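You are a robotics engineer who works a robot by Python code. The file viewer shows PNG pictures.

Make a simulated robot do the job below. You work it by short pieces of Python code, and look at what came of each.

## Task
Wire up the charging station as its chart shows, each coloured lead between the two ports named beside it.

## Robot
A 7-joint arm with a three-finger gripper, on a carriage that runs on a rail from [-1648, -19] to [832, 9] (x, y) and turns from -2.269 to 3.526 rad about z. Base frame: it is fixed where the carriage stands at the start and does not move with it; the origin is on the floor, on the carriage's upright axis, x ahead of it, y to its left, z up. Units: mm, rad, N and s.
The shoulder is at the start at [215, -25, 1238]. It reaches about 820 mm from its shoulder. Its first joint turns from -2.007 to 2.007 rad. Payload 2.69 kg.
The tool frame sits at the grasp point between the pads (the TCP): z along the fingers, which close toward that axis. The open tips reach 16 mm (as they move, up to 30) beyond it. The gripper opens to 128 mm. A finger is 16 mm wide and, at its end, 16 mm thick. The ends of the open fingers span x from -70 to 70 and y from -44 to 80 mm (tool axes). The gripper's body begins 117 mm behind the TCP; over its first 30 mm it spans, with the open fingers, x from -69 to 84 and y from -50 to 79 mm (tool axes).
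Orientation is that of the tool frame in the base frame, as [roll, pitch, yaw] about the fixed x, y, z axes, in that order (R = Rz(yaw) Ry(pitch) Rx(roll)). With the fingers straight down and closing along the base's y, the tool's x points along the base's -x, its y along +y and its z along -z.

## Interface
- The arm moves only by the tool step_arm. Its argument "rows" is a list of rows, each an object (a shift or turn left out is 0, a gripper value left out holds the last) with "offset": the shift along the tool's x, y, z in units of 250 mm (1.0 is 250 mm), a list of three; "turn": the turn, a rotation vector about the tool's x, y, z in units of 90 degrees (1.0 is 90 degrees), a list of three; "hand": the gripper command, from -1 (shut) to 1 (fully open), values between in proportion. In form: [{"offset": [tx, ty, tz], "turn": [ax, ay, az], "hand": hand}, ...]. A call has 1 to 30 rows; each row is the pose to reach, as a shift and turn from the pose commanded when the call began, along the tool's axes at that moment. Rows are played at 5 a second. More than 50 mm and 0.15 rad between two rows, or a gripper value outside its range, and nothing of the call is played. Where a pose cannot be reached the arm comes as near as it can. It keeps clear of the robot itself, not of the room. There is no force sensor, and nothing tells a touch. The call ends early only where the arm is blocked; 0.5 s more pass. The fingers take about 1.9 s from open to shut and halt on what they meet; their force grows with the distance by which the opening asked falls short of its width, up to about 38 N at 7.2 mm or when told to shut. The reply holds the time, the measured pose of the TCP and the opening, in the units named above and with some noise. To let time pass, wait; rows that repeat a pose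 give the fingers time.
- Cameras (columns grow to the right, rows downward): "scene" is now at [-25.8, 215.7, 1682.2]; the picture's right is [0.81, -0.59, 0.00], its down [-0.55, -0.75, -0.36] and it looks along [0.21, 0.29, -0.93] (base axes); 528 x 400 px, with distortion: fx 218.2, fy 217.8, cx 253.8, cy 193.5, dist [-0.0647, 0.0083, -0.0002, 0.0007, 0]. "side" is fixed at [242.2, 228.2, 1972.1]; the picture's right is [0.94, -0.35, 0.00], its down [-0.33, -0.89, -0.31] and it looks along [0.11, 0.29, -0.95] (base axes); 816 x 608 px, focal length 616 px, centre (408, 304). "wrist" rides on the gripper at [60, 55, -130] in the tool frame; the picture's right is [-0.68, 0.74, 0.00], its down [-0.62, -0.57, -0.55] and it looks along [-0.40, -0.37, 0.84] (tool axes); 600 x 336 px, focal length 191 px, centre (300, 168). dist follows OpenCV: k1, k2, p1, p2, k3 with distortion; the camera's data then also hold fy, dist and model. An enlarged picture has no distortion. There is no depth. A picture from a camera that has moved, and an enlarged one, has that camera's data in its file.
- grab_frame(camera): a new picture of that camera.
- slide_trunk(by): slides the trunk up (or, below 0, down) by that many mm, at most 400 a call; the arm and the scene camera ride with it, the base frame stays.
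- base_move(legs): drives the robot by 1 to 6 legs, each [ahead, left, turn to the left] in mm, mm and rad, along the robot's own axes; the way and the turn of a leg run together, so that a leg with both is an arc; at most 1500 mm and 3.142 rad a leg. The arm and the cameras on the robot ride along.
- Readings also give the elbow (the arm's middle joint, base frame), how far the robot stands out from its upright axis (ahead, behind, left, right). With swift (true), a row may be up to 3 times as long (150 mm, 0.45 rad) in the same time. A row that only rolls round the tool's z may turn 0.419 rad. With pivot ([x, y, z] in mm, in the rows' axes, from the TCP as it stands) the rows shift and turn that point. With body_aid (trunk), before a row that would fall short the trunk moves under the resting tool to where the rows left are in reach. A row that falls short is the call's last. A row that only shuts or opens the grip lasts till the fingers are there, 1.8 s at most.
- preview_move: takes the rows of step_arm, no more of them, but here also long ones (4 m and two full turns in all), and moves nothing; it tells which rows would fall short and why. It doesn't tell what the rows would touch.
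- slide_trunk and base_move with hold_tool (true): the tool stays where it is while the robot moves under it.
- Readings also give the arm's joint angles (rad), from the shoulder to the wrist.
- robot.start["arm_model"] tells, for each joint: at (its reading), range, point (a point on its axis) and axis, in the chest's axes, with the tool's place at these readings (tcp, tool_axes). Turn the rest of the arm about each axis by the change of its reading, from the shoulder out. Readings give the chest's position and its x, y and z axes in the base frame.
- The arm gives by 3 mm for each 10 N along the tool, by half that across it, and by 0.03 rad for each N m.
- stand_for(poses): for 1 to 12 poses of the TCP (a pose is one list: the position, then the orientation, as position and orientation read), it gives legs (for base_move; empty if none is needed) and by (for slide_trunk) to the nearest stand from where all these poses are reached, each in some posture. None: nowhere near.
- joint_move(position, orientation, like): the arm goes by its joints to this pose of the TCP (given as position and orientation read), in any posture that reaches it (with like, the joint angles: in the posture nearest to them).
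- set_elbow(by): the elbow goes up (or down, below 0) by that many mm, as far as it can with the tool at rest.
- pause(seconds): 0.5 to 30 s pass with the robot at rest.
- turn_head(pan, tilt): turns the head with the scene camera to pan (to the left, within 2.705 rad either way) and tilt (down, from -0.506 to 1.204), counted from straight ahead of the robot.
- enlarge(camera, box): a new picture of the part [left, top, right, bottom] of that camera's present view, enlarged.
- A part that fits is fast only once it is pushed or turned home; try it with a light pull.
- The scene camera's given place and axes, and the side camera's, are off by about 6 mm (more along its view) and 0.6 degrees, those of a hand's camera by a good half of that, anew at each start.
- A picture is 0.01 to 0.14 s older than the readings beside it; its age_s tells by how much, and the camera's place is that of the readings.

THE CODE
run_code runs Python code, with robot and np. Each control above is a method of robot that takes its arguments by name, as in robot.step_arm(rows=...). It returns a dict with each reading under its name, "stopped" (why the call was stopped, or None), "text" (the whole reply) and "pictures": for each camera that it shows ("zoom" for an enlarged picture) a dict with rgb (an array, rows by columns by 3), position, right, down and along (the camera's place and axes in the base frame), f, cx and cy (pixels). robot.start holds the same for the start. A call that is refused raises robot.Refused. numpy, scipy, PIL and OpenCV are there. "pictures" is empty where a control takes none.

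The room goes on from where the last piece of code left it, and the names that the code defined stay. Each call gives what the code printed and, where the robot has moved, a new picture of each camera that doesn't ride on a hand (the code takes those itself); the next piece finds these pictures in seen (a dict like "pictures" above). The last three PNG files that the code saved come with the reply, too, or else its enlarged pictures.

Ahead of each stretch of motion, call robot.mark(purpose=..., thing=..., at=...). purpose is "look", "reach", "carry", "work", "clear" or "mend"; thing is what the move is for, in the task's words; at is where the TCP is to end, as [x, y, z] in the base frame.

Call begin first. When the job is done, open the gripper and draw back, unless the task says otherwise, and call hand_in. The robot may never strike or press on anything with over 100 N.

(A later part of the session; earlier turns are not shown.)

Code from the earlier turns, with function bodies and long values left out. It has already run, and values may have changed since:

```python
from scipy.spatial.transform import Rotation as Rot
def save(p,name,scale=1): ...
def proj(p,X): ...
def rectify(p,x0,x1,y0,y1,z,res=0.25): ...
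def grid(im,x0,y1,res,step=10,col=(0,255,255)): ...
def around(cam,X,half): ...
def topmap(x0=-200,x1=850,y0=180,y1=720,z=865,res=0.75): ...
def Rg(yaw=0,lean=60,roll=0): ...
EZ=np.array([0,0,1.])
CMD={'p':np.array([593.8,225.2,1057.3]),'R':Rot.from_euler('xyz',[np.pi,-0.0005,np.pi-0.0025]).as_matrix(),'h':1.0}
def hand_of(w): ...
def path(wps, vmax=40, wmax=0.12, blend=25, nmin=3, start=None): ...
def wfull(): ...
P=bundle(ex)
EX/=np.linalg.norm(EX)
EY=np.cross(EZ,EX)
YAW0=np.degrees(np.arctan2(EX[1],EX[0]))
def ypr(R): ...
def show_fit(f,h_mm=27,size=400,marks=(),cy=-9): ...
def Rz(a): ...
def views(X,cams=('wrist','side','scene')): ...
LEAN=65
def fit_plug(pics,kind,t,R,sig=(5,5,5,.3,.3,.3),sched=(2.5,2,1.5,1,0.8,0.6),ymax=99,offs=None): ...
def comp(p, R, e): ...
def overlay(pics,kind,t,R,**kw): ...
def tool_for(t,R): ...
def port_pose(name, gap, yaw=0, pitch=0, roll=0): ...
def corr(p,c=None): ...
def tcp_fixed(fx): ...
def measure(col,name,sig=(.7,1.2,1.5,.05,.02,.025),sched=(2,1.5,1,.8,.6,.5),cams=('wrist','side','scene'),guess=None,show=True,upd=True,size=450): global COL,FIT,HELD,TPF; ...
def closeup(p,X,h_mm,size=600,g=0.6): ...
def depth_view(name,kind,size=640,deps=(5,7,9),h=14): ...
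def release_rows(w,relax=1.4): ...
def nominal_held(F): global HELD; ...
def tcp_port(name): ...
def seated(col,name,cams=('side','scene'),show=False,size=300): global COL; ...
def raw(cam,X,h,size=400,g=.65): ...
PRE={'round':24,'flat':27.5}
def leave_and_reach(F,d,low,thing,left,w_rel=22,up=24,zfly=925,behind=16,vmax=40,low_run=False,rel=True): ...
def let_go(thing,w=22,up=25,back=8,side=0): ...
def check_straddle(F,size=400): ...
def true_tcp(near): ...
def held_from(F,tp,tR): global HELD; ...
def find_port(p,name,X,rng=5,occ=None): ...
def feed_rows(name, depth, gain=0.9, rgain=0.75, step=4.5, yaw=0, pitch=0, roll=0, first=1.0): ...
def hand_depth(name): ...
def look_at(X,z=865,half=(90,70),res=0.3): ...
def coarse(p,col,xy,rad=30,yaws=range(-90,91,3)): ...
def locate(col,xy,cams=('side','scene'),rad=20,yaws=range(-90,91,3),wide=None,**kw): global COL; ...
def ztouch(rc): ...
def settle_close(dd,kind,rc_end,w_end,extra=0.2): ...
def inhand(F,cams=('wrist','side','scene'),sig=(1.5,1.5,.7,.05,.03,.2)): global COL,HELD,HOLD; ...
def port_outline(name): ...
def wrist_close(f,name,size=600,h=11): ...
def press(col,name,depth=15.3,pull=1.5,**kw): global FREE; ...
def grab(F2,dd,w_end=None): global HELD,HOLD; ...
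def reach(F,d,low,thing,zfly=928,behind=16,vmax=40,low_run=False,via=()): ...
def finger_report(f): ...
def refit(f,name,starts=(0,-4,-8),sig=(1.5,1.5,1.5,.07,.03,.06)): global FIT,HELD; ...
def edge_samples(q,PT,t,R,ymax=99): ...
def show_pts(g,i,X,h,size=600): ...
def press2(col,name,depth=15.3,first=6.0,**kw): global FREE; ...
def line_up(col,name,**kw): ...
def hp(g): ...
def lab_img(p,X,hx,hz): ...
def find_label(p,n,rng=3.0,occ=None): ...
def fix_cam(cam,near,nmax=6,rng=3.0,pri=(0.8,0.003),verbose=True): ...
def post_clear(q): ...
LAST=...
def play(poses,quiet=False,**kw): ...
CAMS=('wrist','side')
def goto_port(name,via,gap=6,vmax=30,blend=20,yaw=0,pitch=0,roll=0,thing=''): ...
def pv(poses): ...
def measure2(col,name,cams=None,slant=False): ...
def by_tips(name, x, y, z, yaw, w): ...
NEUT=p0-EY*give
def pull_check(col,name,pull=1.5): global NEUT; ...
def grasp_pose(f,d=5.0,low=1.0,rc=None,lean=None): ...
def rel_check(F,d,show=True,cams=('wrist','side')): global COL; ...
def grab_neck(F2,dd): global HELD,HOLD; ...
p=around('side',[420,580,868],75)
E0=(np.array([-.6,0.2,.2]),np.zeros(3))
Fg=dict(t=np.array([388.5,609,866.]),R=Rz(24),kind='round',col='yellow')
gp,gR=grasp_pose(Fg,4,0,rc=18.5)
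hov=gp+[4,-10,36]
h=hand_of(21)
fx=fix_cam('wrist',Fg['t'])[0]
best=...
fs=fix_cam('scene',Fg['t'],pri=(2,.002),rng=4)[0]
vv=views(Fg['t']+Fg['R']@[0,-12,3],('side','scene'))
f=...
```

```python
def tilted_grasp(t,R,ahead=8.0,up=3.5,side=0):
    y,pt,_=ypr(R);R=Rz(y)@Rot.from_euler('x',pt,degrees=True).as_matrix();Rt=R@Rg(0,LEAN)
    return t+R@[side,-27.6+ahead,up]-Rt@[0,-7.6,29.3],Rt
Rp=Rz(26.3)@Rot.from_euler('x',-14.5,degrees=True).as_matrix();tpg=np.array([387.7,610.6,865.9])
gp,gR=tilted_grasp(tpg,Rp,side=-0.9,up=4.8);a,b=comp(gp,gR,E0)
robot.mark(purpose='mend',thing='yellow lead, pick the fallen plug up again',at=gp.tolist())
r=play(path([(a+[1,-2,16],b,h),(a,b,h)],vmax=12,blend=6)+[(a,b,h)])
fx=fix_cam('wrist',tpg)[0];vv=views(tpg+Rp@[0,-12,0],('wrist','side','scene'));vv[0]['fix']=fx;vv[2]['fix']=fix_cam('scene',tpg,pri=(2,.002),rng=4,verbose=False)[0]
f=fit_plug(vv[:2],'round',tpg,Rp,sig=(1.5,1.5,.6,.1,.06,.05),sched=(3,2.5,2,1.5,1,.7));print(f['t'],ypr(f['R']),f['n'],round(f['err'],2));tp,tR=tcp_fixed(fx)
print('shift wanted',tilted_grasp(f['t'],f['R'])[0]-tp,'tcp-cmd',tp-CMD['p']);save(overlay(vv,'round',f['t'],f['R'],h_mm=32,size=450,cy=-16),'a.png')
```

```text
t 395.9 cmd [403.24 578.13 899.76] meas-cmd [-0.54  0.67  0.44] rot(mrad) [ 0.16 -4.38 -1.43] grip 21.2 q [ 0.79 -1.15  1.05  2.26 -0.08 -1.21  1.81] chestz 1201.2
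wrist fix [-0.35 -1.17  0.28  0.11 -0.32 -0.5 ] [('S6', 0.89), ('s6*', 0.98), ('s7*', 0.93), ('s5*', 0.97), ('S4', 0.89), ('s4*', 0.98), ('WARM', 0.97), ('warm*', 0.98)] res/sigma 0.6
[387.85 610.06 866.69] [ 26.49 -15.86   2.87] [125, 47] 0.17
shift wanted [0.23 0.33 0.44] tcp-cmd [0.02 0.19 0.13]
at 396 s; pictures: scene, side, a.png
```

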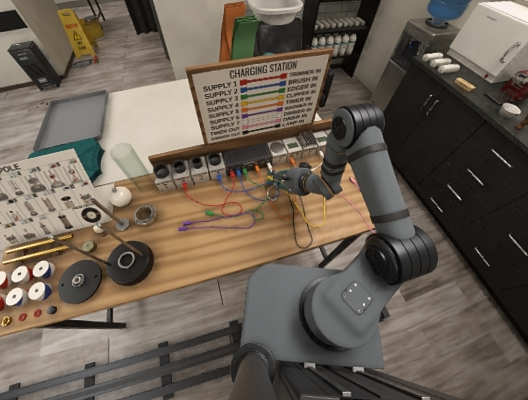

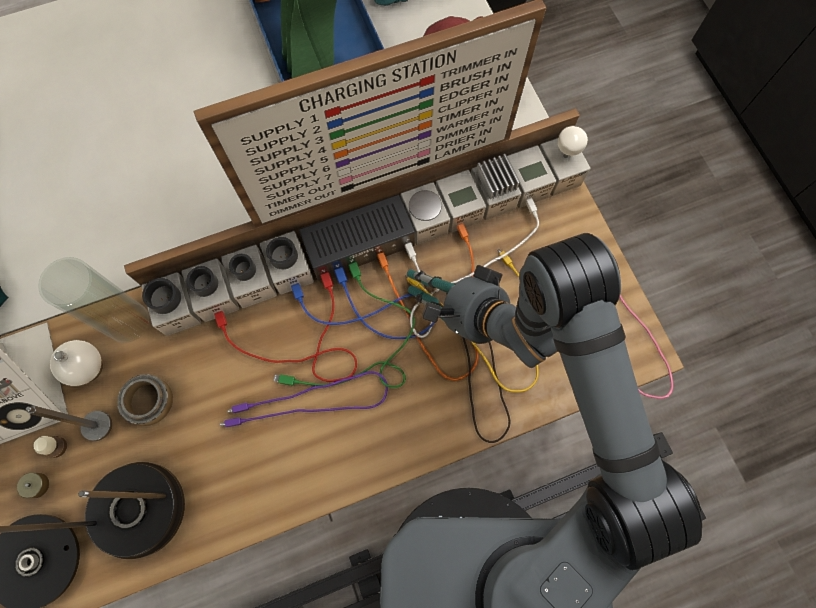

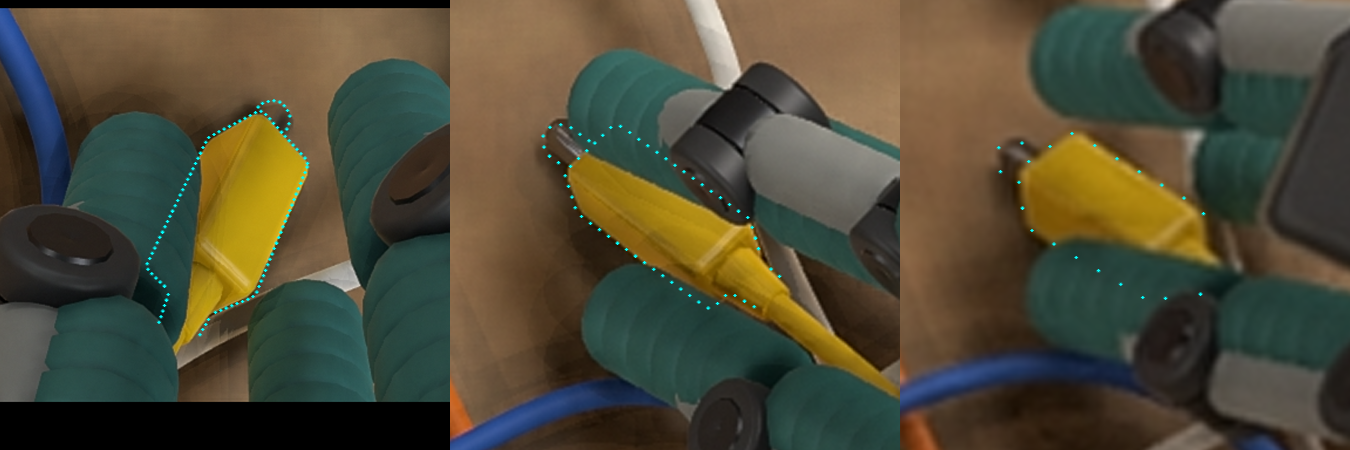

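```python
print(f['t'],ypr(f['R']),tp,ypr(tR))
vv=views(f['t']+f['R']@[0,-12,0],('wrist','side'))
fx={c:fix_cam(c,f['t'],nmax=5,pri=(0.8,0.003) if c=='wrist' else (1.5,0.0005),verbose=False)[0] for c in ('wrist','side')}
for p in vv: p['fix']=fx[p['cam']]
save(overlay(vv,'round',f['t'],f['R'],h_mm=35,size=500,cy=-14),'a.png')
w=robot.grab_frame(camera='wrist')
from PIL import Image
Image.fromarray(w['pictures']['wrist']['rgb']).resize((1200,672)).save('b.png')
s=robot.grab_frame(camera='side')
Image.fromarray(s['pictures']['side']['rgb']).save('c.png')
```

```text
[387.85 610.06 866.69] [ 26.49 -15.86   2.87] [403.27 578.33 899.89] [ 26.32  50.46 179.66]
at 396 s; pictures: a.png, b.png, c.png
```

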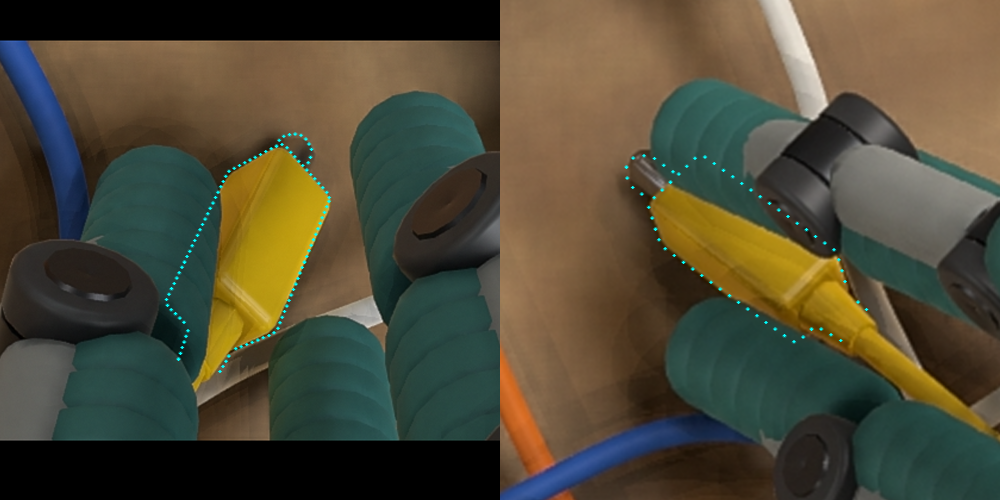

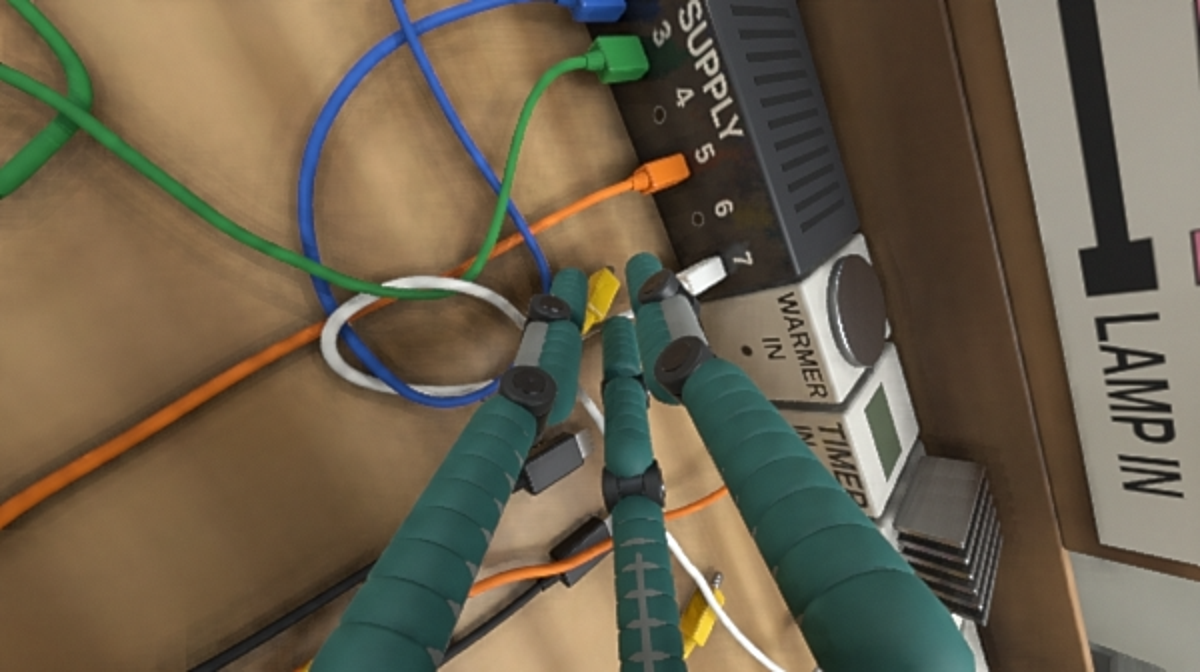

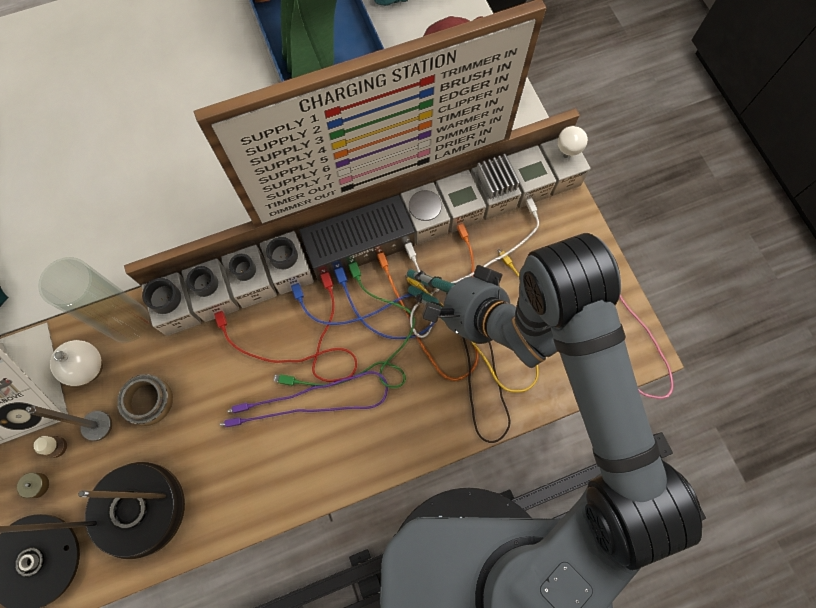

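```python
robot.mark(purpose='mend',thing='yellow lead, pick the fallen plug up again',at=(CMD['p']+[0.15,0.2,0.4]).tolist())
dd=np.array([0.15,0.2,0.4])
r=play([(CMD['p']+dd,CMD['R'],hand_of(7.5))])
print(LAST['grip_width'])
t=tR.T@(f['t']-(tp+dd));print(t);t[0]=-0.3;HELD=(t,Rg(0,LEAN).T);HOLD='round'
COL='yellow'
fx={c:fix_cam(c,f['t'],nmax=5,pri=(0.8,0.003) if c=='wrist' else (1.5,0.0005),verbose=False)[0] for c in ('wrist','side')}
tp2,tR2=tcp_fixed(fx['wrist'])
t_,R_=tp2+tR2@HELD[0],tR2@HELD[1]
vv=views(t_+R_@[0,-12,0],('wrist','side'))
for p in vv: p['fix']=fx[p['cam']]
g=fit_plug(vv[:1],'round',t_,R_,sig=(.7,1.5,1.5,.06,.02,.03),sched=(2.5,2,1.5,1,.7,.5))
print(g['t'],ypr(g['R']),g['n'],g['err'],'in hand',tR2.T@(g['t']-tp2),ypr(Rg(0,LEAN)@tR2.T@g['R']))
TPF=(tp2,tR2);finger_report(g)
save(overlay(vv,'round',g['t'],g['R'],h_mm=35,size=500,cy=-14),'a.png')
```

```text
t 401.1 cmd [403.39 578.33 900.16] meas-cmd [-0.69  0.37  0.24] rot(mrad) [ 0.16 -4.38 -1.43] grip 14.4 q [ 0.79 -1.15  1.05  2.26 -0.08 -1.21  1.81] chestz 1201.2
14.4
[ 0.26 -3.52 48.5 ]
[388.19 610.53 867.65] [ 25.13 -18.31   0.64] [91] 0.1680088414195119 in hand [-0.55 -2.4  48.01] [-0.81 -3.78  1.08]
   left finger end from rear face centre [-13.47   7.68   1.66]
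   right finger end from rear face centre [12.85  8.05  2.18]
   upper finger end from rear face centre [-0.85 16.12 23.17]
at 405 s; pictures: scene, side, a.png
```

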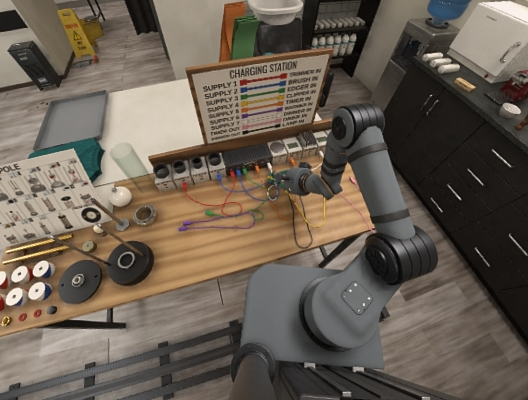

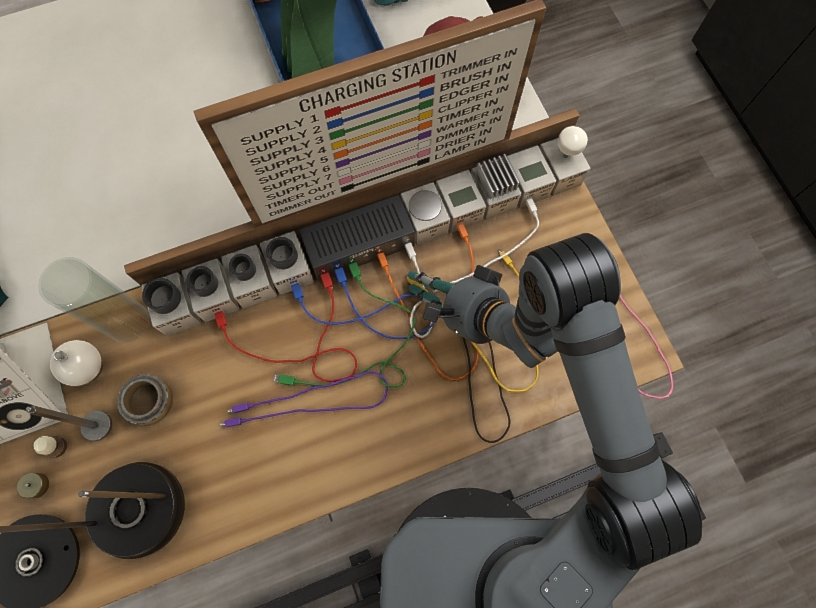

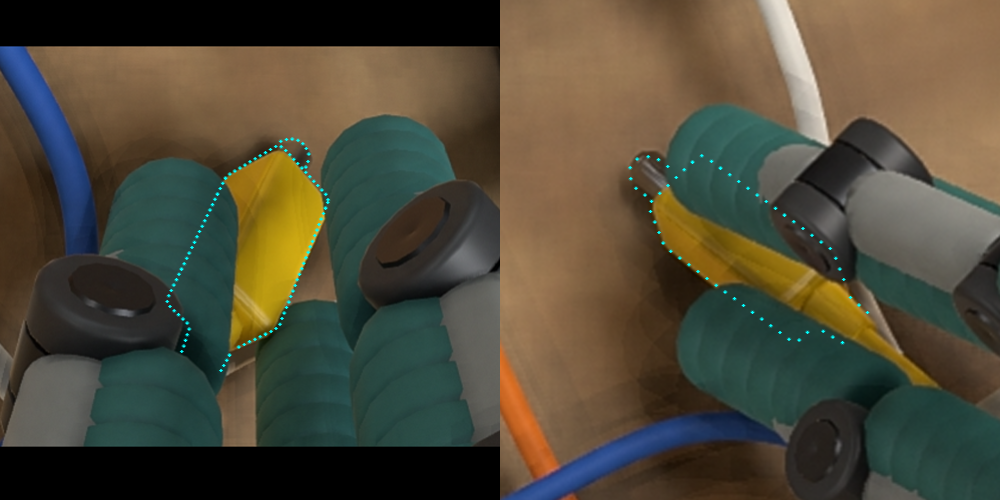

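```python
HELD=(np.array([-0.4,-2.6,48.1]),Rg(0,LEAN).T@Rot.from_euler('x',-2.5,degrees=True).as_matrix())
CAMS=('wrist','side')
p0,Rr=CMD['p'].copy(),CMD['R']
gp,gR=tool_for(*port_pose('S4',6.5,0,0,10));print(gp,ypr(gR),P['S4'])
r=goto_port('S4',lambda a,b:[(p0+[0,-3,22],Rr),(np.array([360,582,938.]),b),(a-EY*14+[0,0,14],b)],gap=7,blend=18,vmax=26,roll=10,thing='yellow lead')
print(LAST['grip_width'])
f=measure2('yellow','S4');finger_report(f)
```

```text
[328.01 609.44 906.48] [ -22.2    65.48 -155.26] [324.23 668.35 885.92]
t 408.4 cmd [328.62 608.74 906.28] meas-cmd [-1.82 -0.44  0.52] rot(mrad) [-0.45 -4.54  1.18] grip 14.4 q [ 0.81 -1.76  1.29  2.05  0.95 -1.62  2.33] chestz 1201.2
14.4
wrist fix [-0.35 -0.44  1.05  1.17  0.08  0.17] [('S4', 0.87), ('s4*', 0.93), ('s5*', 0.86), ('s6*', 0.98), ('s2*', 0.99), ('s1*', 0.99), ('s7*', 0.94), ('WARM', 0.98), ('warm*', 0.99)] res/sigma 0.9
tip-port (x,y,z) [ 0.22 -6.55  0.48] ypr [-0.46 -0.89 10.82] [98, 50] 0.24 | in hand [-0.59 -2.09 48.14] [-0.54 -3.37  1.15] | tcp-cmd [-0.9   0.4   0.38]
0 tip-port [ 0.29 -6.58  0.31] ypr [-0.81 -1.62 11.68] [89, 50] 0.213
-3 tip-port [ 0.21 -6.51  0.11] ypr [-0.58 -1.95 11.68] [88, 50] 0.194
in hand [-0.6  -2.26 48.26] [-0.84 -4.39  2.  ]
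   left finger end from rear face centre [-13.53   7.38   1.19]
   right finger end from rear face centre [12.78  7.76  2.14]
   upper finger end from rear face centre [-1.26 15.6  22.99]
at 413 s; pictures: scene, side, a.png
```

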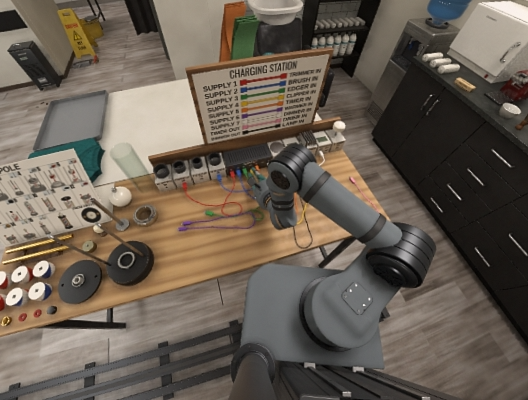

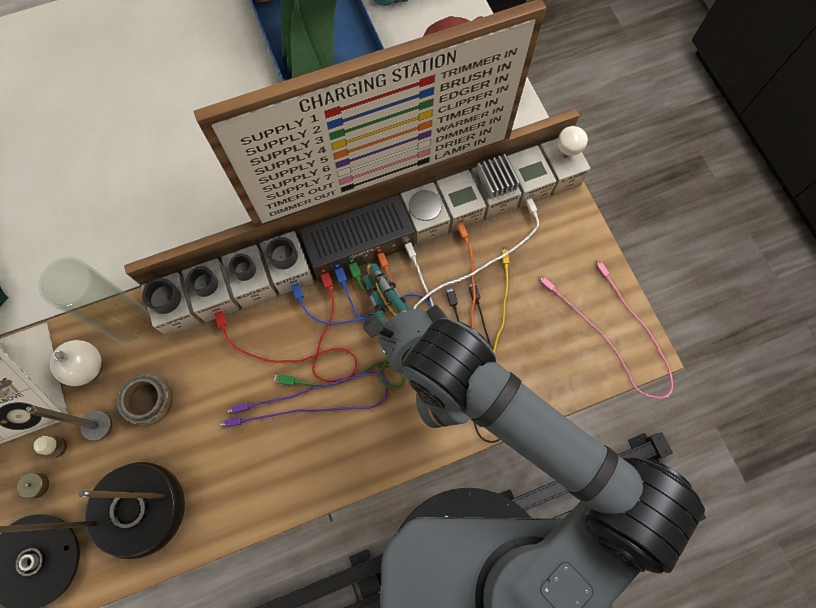

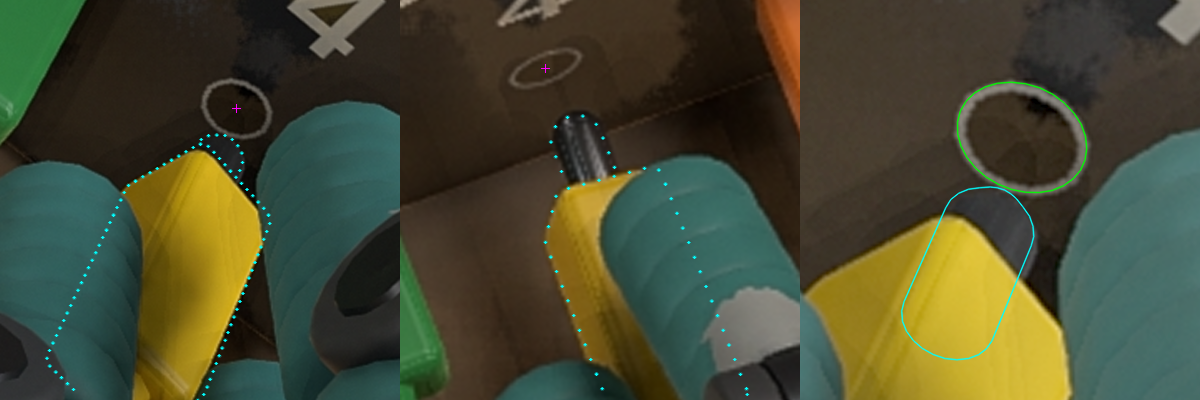

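```python
ok=press2('yellow','S4',gain=0.8,rgain=0.6,roll=23)
print(ok,LAST['grip_width'])
```

```text
t 413.8 cmd [330.9  620.87 904.61] meas-cmd [-0.8  -3.27 -0.51] rot(mrad) [ 1.41 -0.83  3.47] grip 14.4 q [ 0.86 -1.73  1.33  1.99  0.84 -1.65  2.44] chestz 1201.9
   tip by hand pose [-0.15  2.82 -0.17] give [-0.14  3.17  0.26]
t 417.4 cmd [330.81 630.17 904.61] meas-cmd [-0.51 -6.27 -0.41] rot(mrad) [-4.36  0.05  6.2 ] grip 14.4 q [ 0.85 -1.71  1.32  1.98  0.82 -1.63  2.43] chestz 1201.6
   tip by hand pose [-0.15  8.27  0.08] give [-0.41  6.94 -0.13]
tcp-port [  5.76 -44.72  19.22] tcp-cmd [-0.4  -6.49  0.53]
tcp-port [  5.71 -45.1   18.95] tcp-cmd [-0.52  1.58  0.26]
   tip by hand pose [0.01 8.13 0.14] give [-0.26 -1.21  0.17]
hand followed the pull by 0.14 of 1.5
True 14.4
at 431 s; pictures: scene, side, a.png
```

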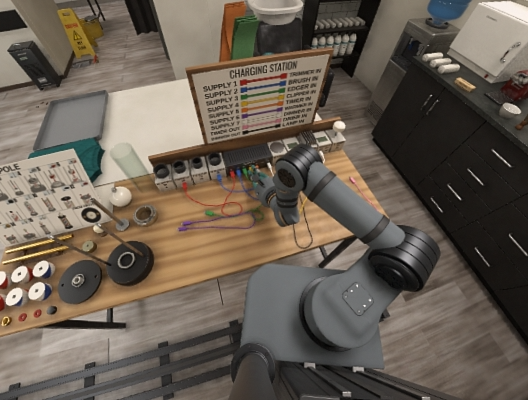

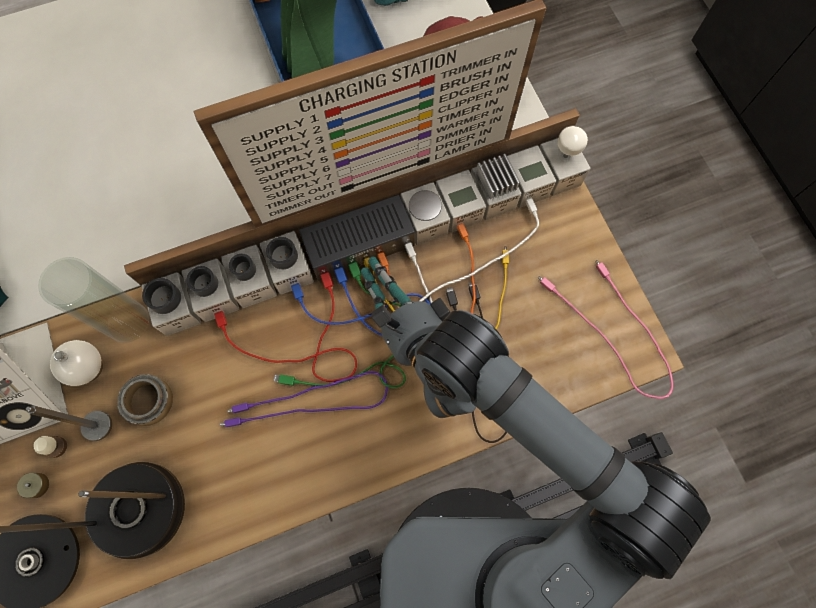

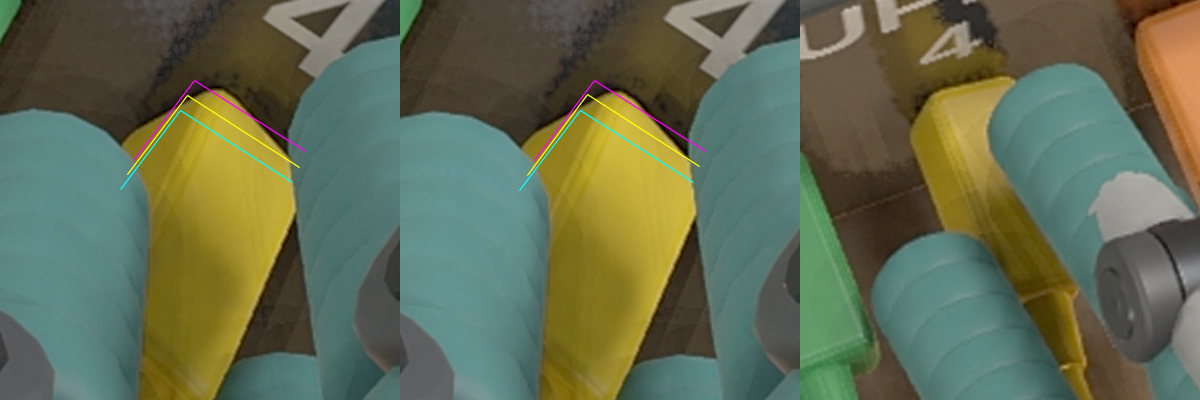

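```python
h0=HELD
g=measure('yellow','S4',cams=('wrist','side'),upd=False,sched=(2,1.5,1,.8,.6))
finger_report(g)
save(np.hstack([raw('side',P['S4']-EY*8,22),raw('wrist',P['S4']-EY*8,22)]),'b.png')
```

```text
wrist fix [ 0.35  0.41 -0.32  0.12  0.58 -0.4 ] [('s6*', 0.97), ('s2*', 0.99), ('s1*', 0.99), ('s7*', 0.93), ('WARM', 0.98), ('warm*', 0.99), ('bru*', 0.96), ('tin*', 0.94)] res/sigma 0.6
tip-port (x,y,z) [-0.78  8.85  0.19] ypr [ 1.94  0.42 19.75] [81, 26] 0.12 | in hand [-0.16 -2.2  49.02] [ 1.29 -4.03  3.02] | tcp-cmd [-0.64  1.6   0.2 ]
   left finger end from rear face centre [-13.87   7.16   1.31]
   right finger end from rear face centre [12.42  6.57  2.65]
   upper finger end from rear face centre [-1.63 15.02 23.25]
at 439 s; pictures: a.png, b.png
```

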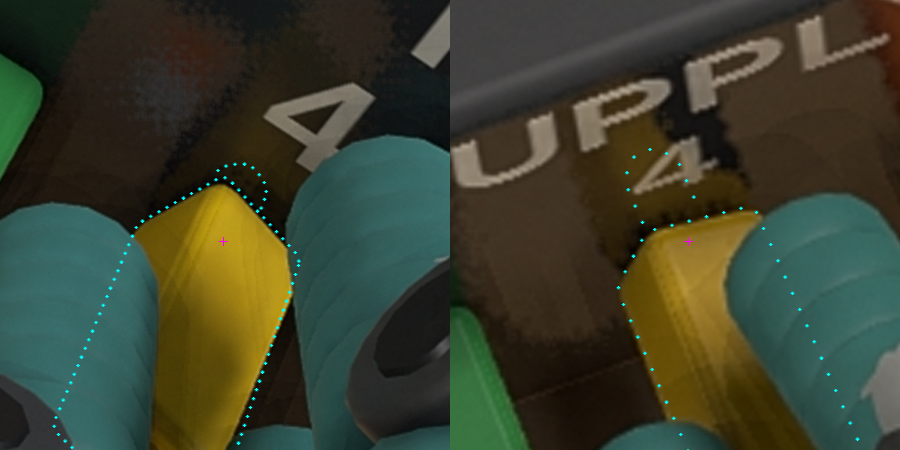

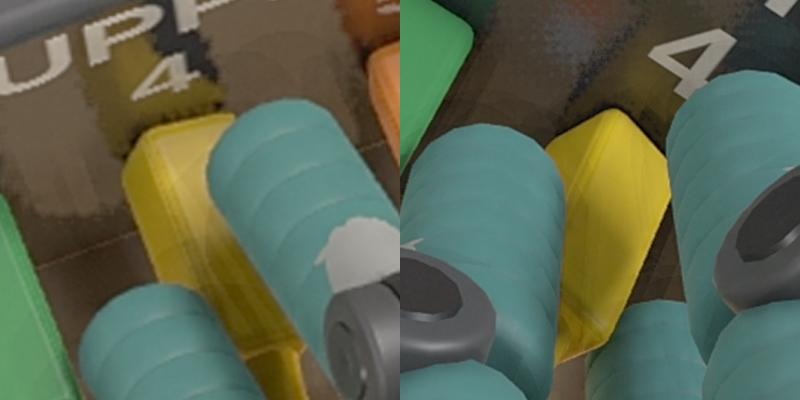

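```python
F=locate('yellow',[570,593],cams=('side',),rad=25,yaws=range(-60,61,3),tilt=.05,zs=1);save(show_fit(F,40,500),'a.png')
topmap(z=863,y0=250)
```

```text
yellow coarse 0.95 [575.5 584. ] -21 fit [576.89 582.96 865.8 ] [-24.67  -0.38   6.64] [55] 0.26
at 444 s; pictures: a.png
```

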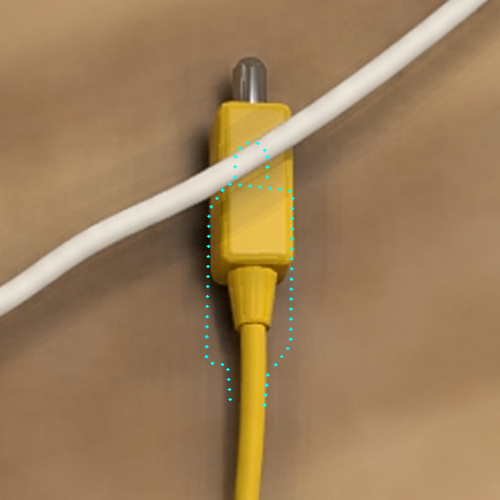

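```python
t0=F['t']+F['R']@[0,14,0]
F=locate('yellow',t0[:2],cams=('side',),rad=3,yaws=range(-30,-15,1));save(show_fit(F,40,500),'a.png')
save(topmap(z=863,y0=250),'b.png')
save(np.hstack([raw('side',F['t'],70),raw('scene',F['t'],70)]),'c.png')
```

```text
yellow coarse 0.92 [581.24 595.68] -23 fit [582.52 596.4  865.7 ] [-21.77  -0.2    0.34] [87] 0.16
at 450 s; pictures: a.png, b.png, c.png
```

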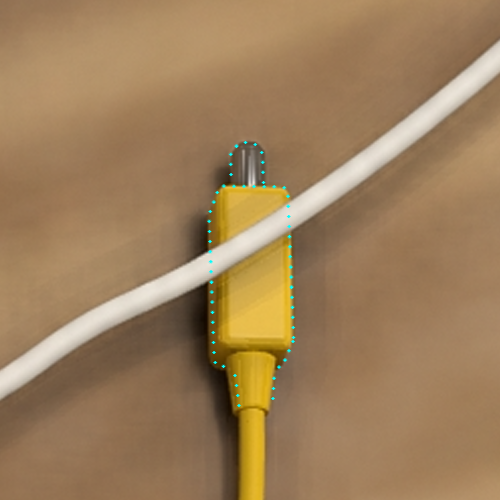

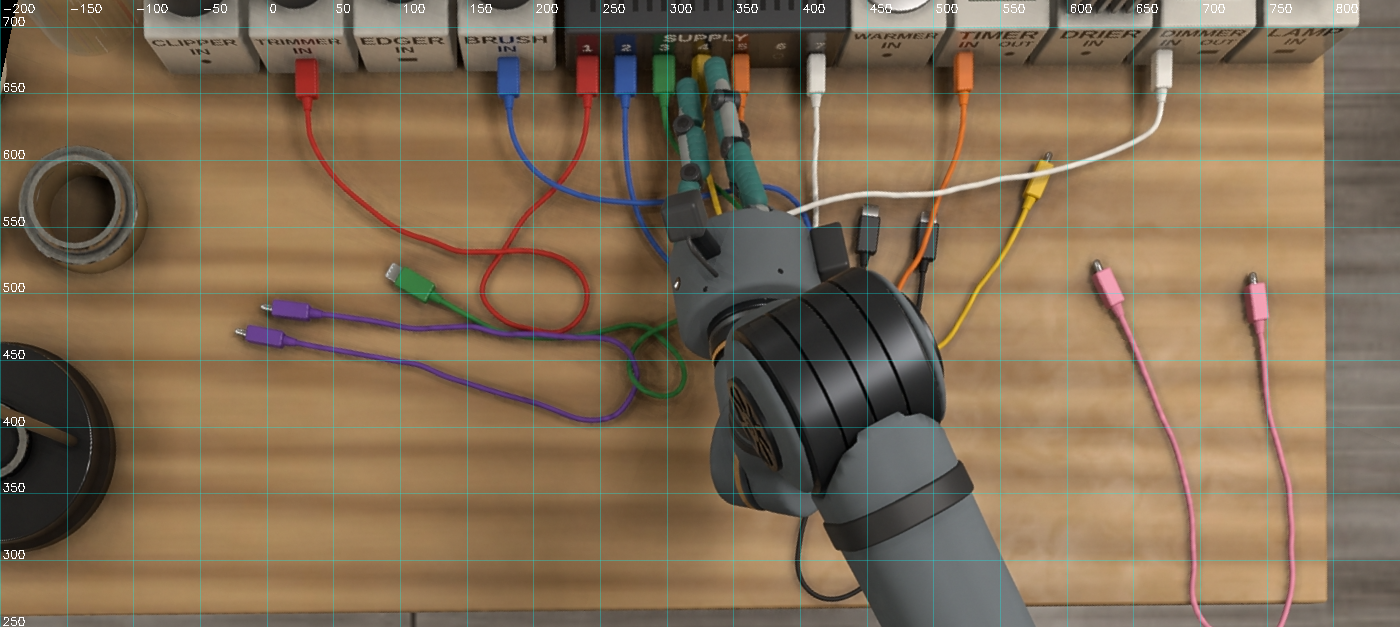

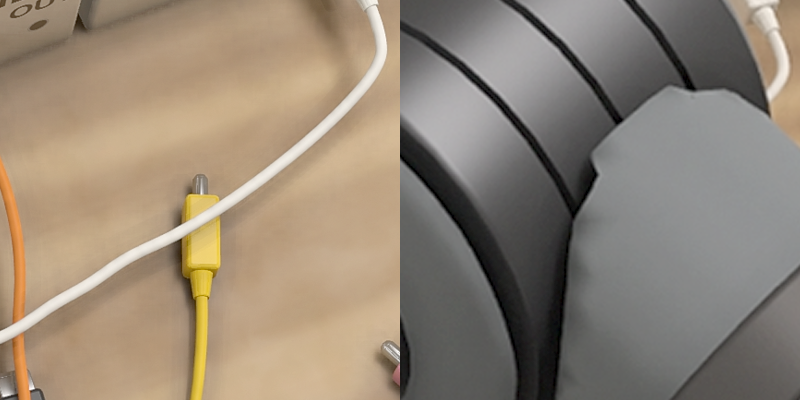

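```python
def slip_off(thing,w=17.6,L=17,up=14):
    # open a little and draw the fingers back along their own axis, between close neighbours
    R=CMD['R'];ax=-R[:,2];h=hand_of(w);end=NEUT+ax*L+[0,-3,up];robot.mark(purpose='clear',thing=thing,at=end.tolist())
    return play([(NEUT,R,h)]*3+[(NEUT+ax*L*.3,R,h),(NEUT+ax*L*.8,R,h),(end,R,h)],quiet=True)
slip_off('yellow lead');HOLD=None
PRE={'round':22,'flat':27.5}
gp,gR=grasp_pose(F,3.5,1.6,rc=19);print(gp)
r=reach(F,3.5,1.6,'yellow lead, second plug',zfly=922,behind=22,vmax=36,low_run=True,via=[(np.array([390,578,942.]),Rg(-8,LEAN),hand_of(22))])
F2,dd,RC_T=rel_check(F,3.5)
save(np.hstack([seated('yellow','S4',cams=('side',)),seated('green','S3',cams=('side',)),seated('orange','S5',cams=('side',))]),'b.png')
save(topmap(z=863,y0=250),'c.png')
```

```text
[567.53 558.86 889.51]
t 455.1 cmd [568.13 558.66 889.31] meas-cmd [-1.33 -0.66 -0.31] rot(mrad) [-4.53  1.8   1.32] grip 21.4 q [ 1.05 -1.56  1.31  2.17  0.99 -1.72  2.26] chestz 1199.5
plug [582.98 596.39 865.7 ] moved [ 0.45 -0.01  0.  ] -22.1 [97] 0.08 | shift wanted [-0.11  0.34 -1.21] hand yaw err -0.4 | tcp-cmd [-0.24 -0.07 -0.33]
yellow S4 front face - port [-0.12 -1.21 -0.01] ypr [-0.43  0.05 23.46] [49] 0.15
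green S3 front face - port [-0.06  0.06 -0.  ] ypr [-0.2   0.03  6.19] [90] 0.09
orange S5 front face - port [ 0.   -0.14  0.  ] ypr [ 0.71 -0.07 -0.21] [33] 0.35
at 455 s; pictures: scene, side, a.png, b.png, c.png
```

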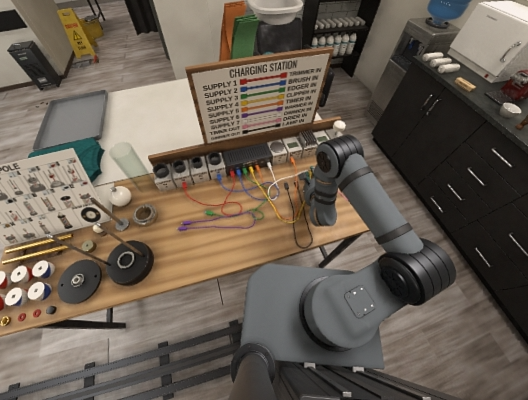

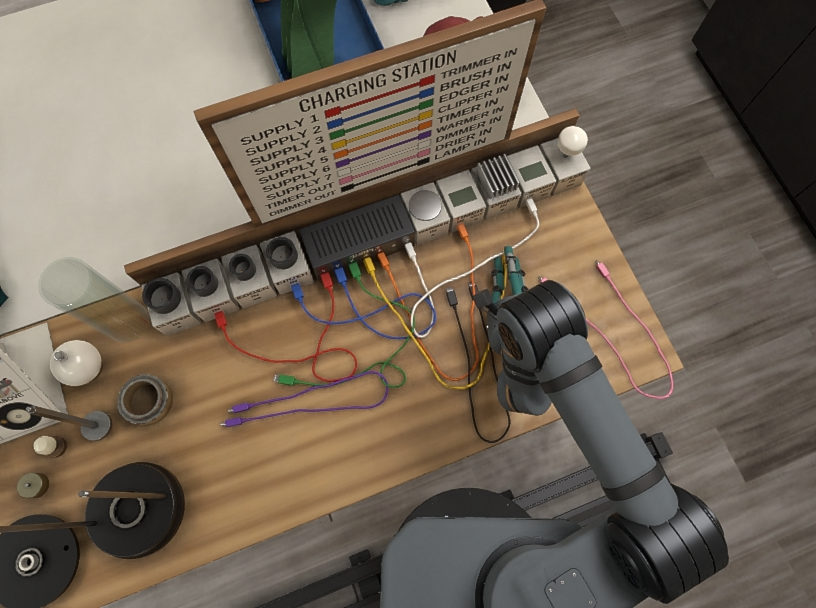

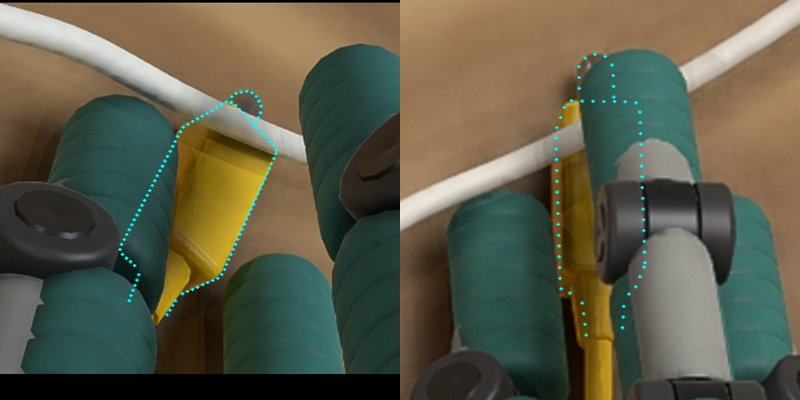

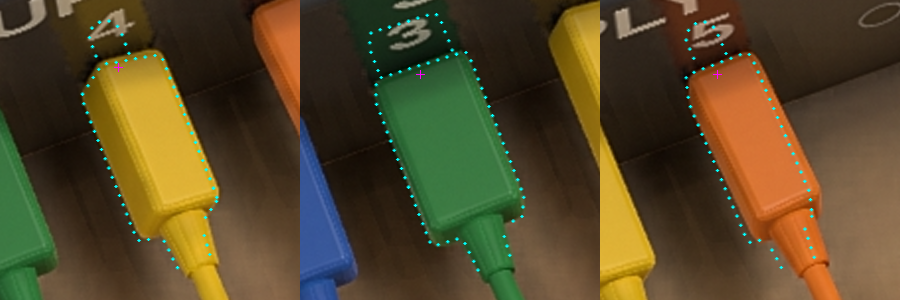

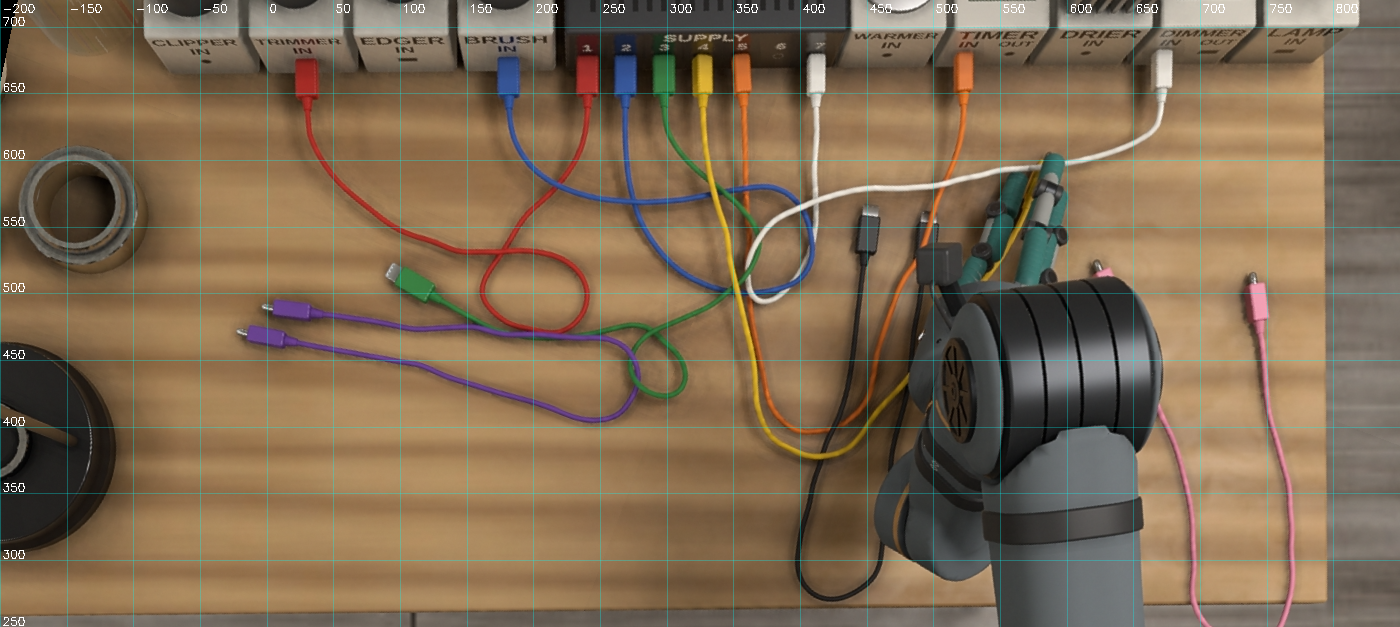

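```python
grab(F2,dd*[.6,.6,1])
print(LAST['grip_width'])
assert 13.5<LAST['grip_width']<15.5
p0,Rr=CMD['p'].copy(),CMD['R'];bk=-F2['R'][:,1]*[1,1,0]
r=goto_port('CLIP',lambda a,b:[(p0+bk*24+[0,0,2],Rr),(p0+bk*34+[0,0,40],Rr),(np.array([420,562,958.]),b),(np.array([120,565,955.]),b),(a-EY*16+[12,0,10],b)],gap=6.5,blend=16,vmax=34,thing='yellow lead, second plug')
print(LAST['grip_width'])
f=measure2('yellow','CLIP')
```

```text
t 460.4 cmd [568.06 558.86 886.81] meas-cmd [-0.96  0.14 -1.31] rot(mrad) [-2.48 -1.17  1.32] grip 14.4 q [ 1.05 -1.56  1.32  2.16  0.99 -1.72  2.26] chestz 1199.5
held [-0.3  -1.97 45.69]
14.4
t 466.9 cmd [-38.85 608.58 906.76] meas-cmd [ 0.65 -0.58 -0.76] rot(mrad) [-3.85 -2.04  0.09] grip 14.4 q [-0.31 -1.3   1.38  1.31  1.8  -1.21  1.41] chestz 1201.6
14.4
wrist fix [-0.12  0.91  0.38  1.77  2.54  0.52] [('CLIP', 0.93), ('clip*', 0.96), ('trim*', 0.96), ('EDG', 0.98), ('edg*', 0.93), ('bru*', 0.97), ('s1*', 0.9), ('s2*', 0.89)] res/sigma 2.2
tip-port (x,y,z) [ 1.71 -6.74 -0.39] ypr [-0.31  0.91  0.05] [78, 43] 0.15 | in hand [-1.56 -1.99 46.51] [-0.2   1.01  0.05] | tcp-cmd [-0.27 -0.72  0.09]
0 tip-port [ 1.8  -6.75 -0.37] ypr [-0.5   1.03  0.11] [78, 42] 0.135
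-3 tip-port [ 1.8  -6.74 -0.42] ypr [-0.54  0.77  0.05] [78, 43] 0.127
in hand [-1.61 -1.99 46.5 ] [-0.44  0.87  0.06]
at 471 s; pictures: scene, side, a.png
```

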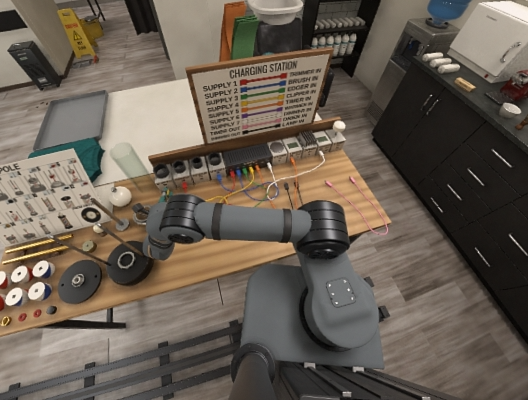

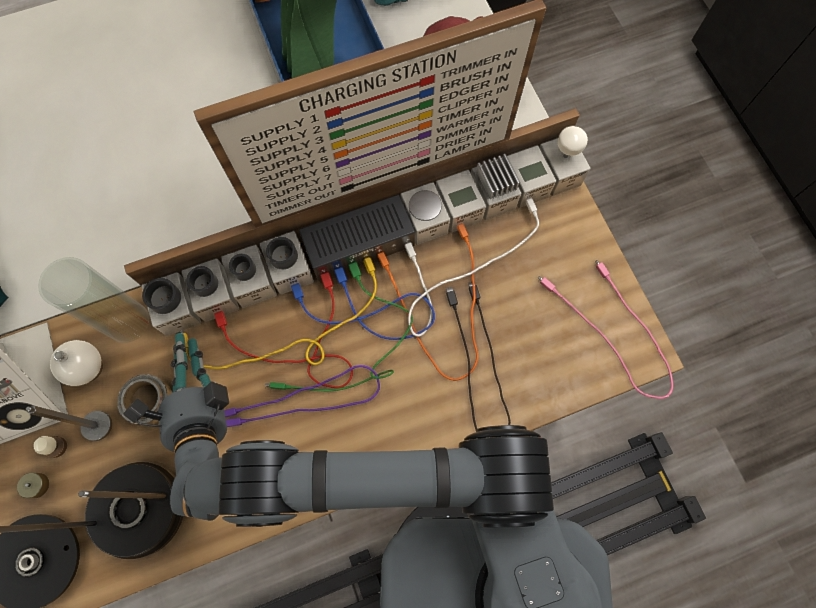

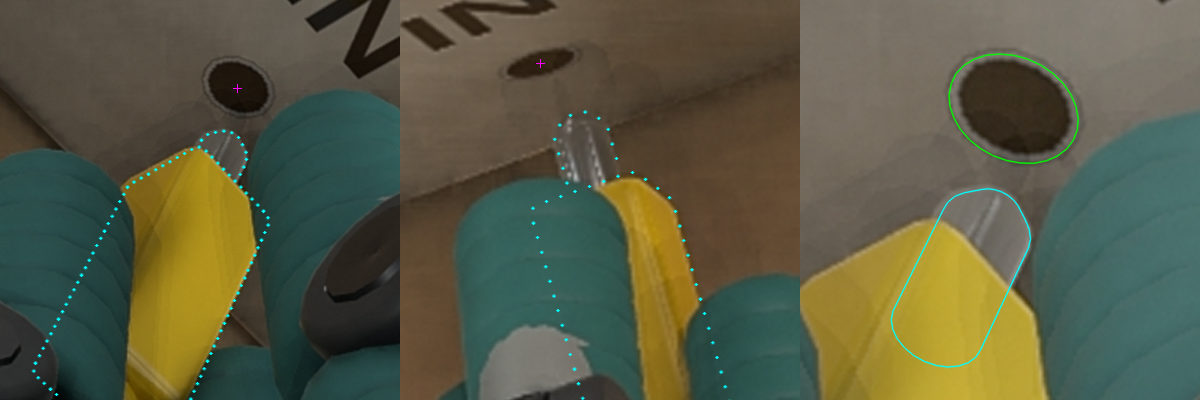

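```python
best=None
for a in (-15,0,15):
    g=fit_plug(f['pics'],'round',f['t'],f['R']@Rot.from_euler('y',a,degrees=True).as_matrix(),sig=(1,1.5,1.5,.06,.2,.05),sched=(2,1.5,1,.8,.6,.5));d=g['t']+g['R']@[0,9,0]-P['CLIP']
    print(a,np.array([d@EX,d@EY,d[2]]),ypr(Rz(-YAW0)@g['R']),g['n'],round(g['err'],3));sc=sum(g['n'])/(1+3*g['err'])
    if best is None or sc>best[0]: best=(sc,g)
g=best[1];finger_report(g)
save(np.hstack([show_fit(g,20,400,marks=[P['CLIP']],cy=0)[:,:800],wrist_close(g,'CLIP',400)]),'a.png')
save(np.hstack([raw('wrist',g['t']-EY*10,25),raw('side',g['t']-EY*10,25)]),'b.png')
```

```text
-15 [ 1.82 -6.81 -0.33] [-0.64  0.78 -1.02] [77, 43] 0.118
0 [ 1.82 -6.76 -0.36] [-0.55  1.    0.31] [78, 42] 0.136
15 [ 1.74 -6.69 -0.17] [ 1.38  4.99 16.31] [59, 41] 0.103
   left finger end from rear face centre [-14.57   9.2    2.63]
   right finger end from rear face centre [11.75  9.45  2.16]
   upper finger end from rear face centre [-1.14 19.28 22.91]
at 473 s; pictures: a.png, b.png
```

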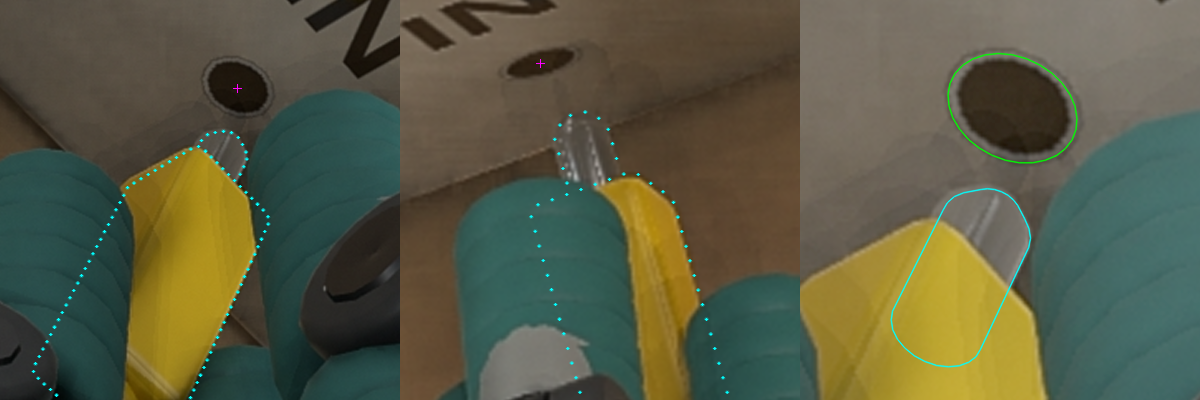

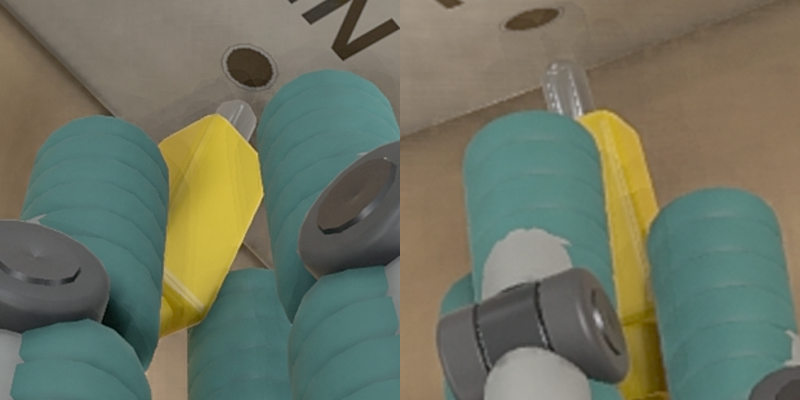

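```python
tip=g['t']+g['R']@[0,9,0]
for p in f['pics']:
    q=corr(p);print(p['cam'],proj(q,np.array([P['CLIP'],P['CLIP']-EY*6.8,tip,P['CLIP']-EY*6.8+EX,P['CLIP']-EY*6.8+EZ])).round(1).tolist(),p['fix'])
print(P['CLIP'],P['TRIM'],P['EDG'],P['BRU'],EX,EY)
```

```text
wrist [[328.7, 101.7], [317.2, 126.5], [322.9, 134.7], [321.1, 130.6], [321.3, 124.1]] (array([-39.  , 607.04, 906.46]), array([-0.12,  0.91,  0.38,  0.  ,  0.  ,  0.  ]))
side [[391.1, 250.1], [396.8, 270.1], [403.1, 268.3], [400.0, 268.9], [395.7, 269.2]] (array([-39.68, 664.86, 885.86]), array([ 0.13, -0.18,  0.51, -0.  ,  0.  , -0.  ]))
[-39.68 664.86 885.86] [ 34.36 665.55 885.87] [108.39 666.28 885.88] [182.32 667.   885.8 ] [1.   0.01 0.  ] [-0.01  1.    0.  ]
at 473 s; pictures: none, as the robot has not moved
```

```python
FIT=g;HELD=(TPF[1].T@(g['t']-TPF[0]),TPF[1].T@g['R'])
ok=press2('yellow','CLIP',gain=0.9,rgain=0.6)
print(ok,LAST['grip_width'])
```

```text
t 474.1 cmd [-40.27 621.54 907.46] meas-cmd [-0.93 -3.64 -1.36] rot(mrad) [-9.7  -1.19  0.28] grip 14.4 q [-0.31 -1.27  1.38  1.3   1.77 -1.17  1.38] chestz 1201.6
   tip by hand pose [ 0.42  3.46 -1.06] give [-0.42  2.38  0.66]
t 477.2 cmd [-40.36 630.84 907.46] meas-cmd [-1.24 -6.54 -1.26] rot(mrad) [-11.69  -2.21  -1.72] grip 14.4 q [-0.33 -1.24  1.38  1.29  1.76 -1.16  1.36] chestz 1201.1
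   tip by hand pose [ 0.65  9.66 -1.  ] give [-0.55  5.46  0.57]
tcp-port [ -0.78 -40.2   21.13] tcp-cmd [ 0.29 -6.18 -0.46]
tcp-port [ -0.58 -40.58  20.93] tcp-cmd [ 0.42  0.41 -0.67]
   tip by hand pose [ 0.75  9.5  -0.95] give [-0.66 -1.16  0.95]
hand followed the pull by 0.16 of 1.5
True 14.4
at 488 s; pictures: scene, side, a.png
```

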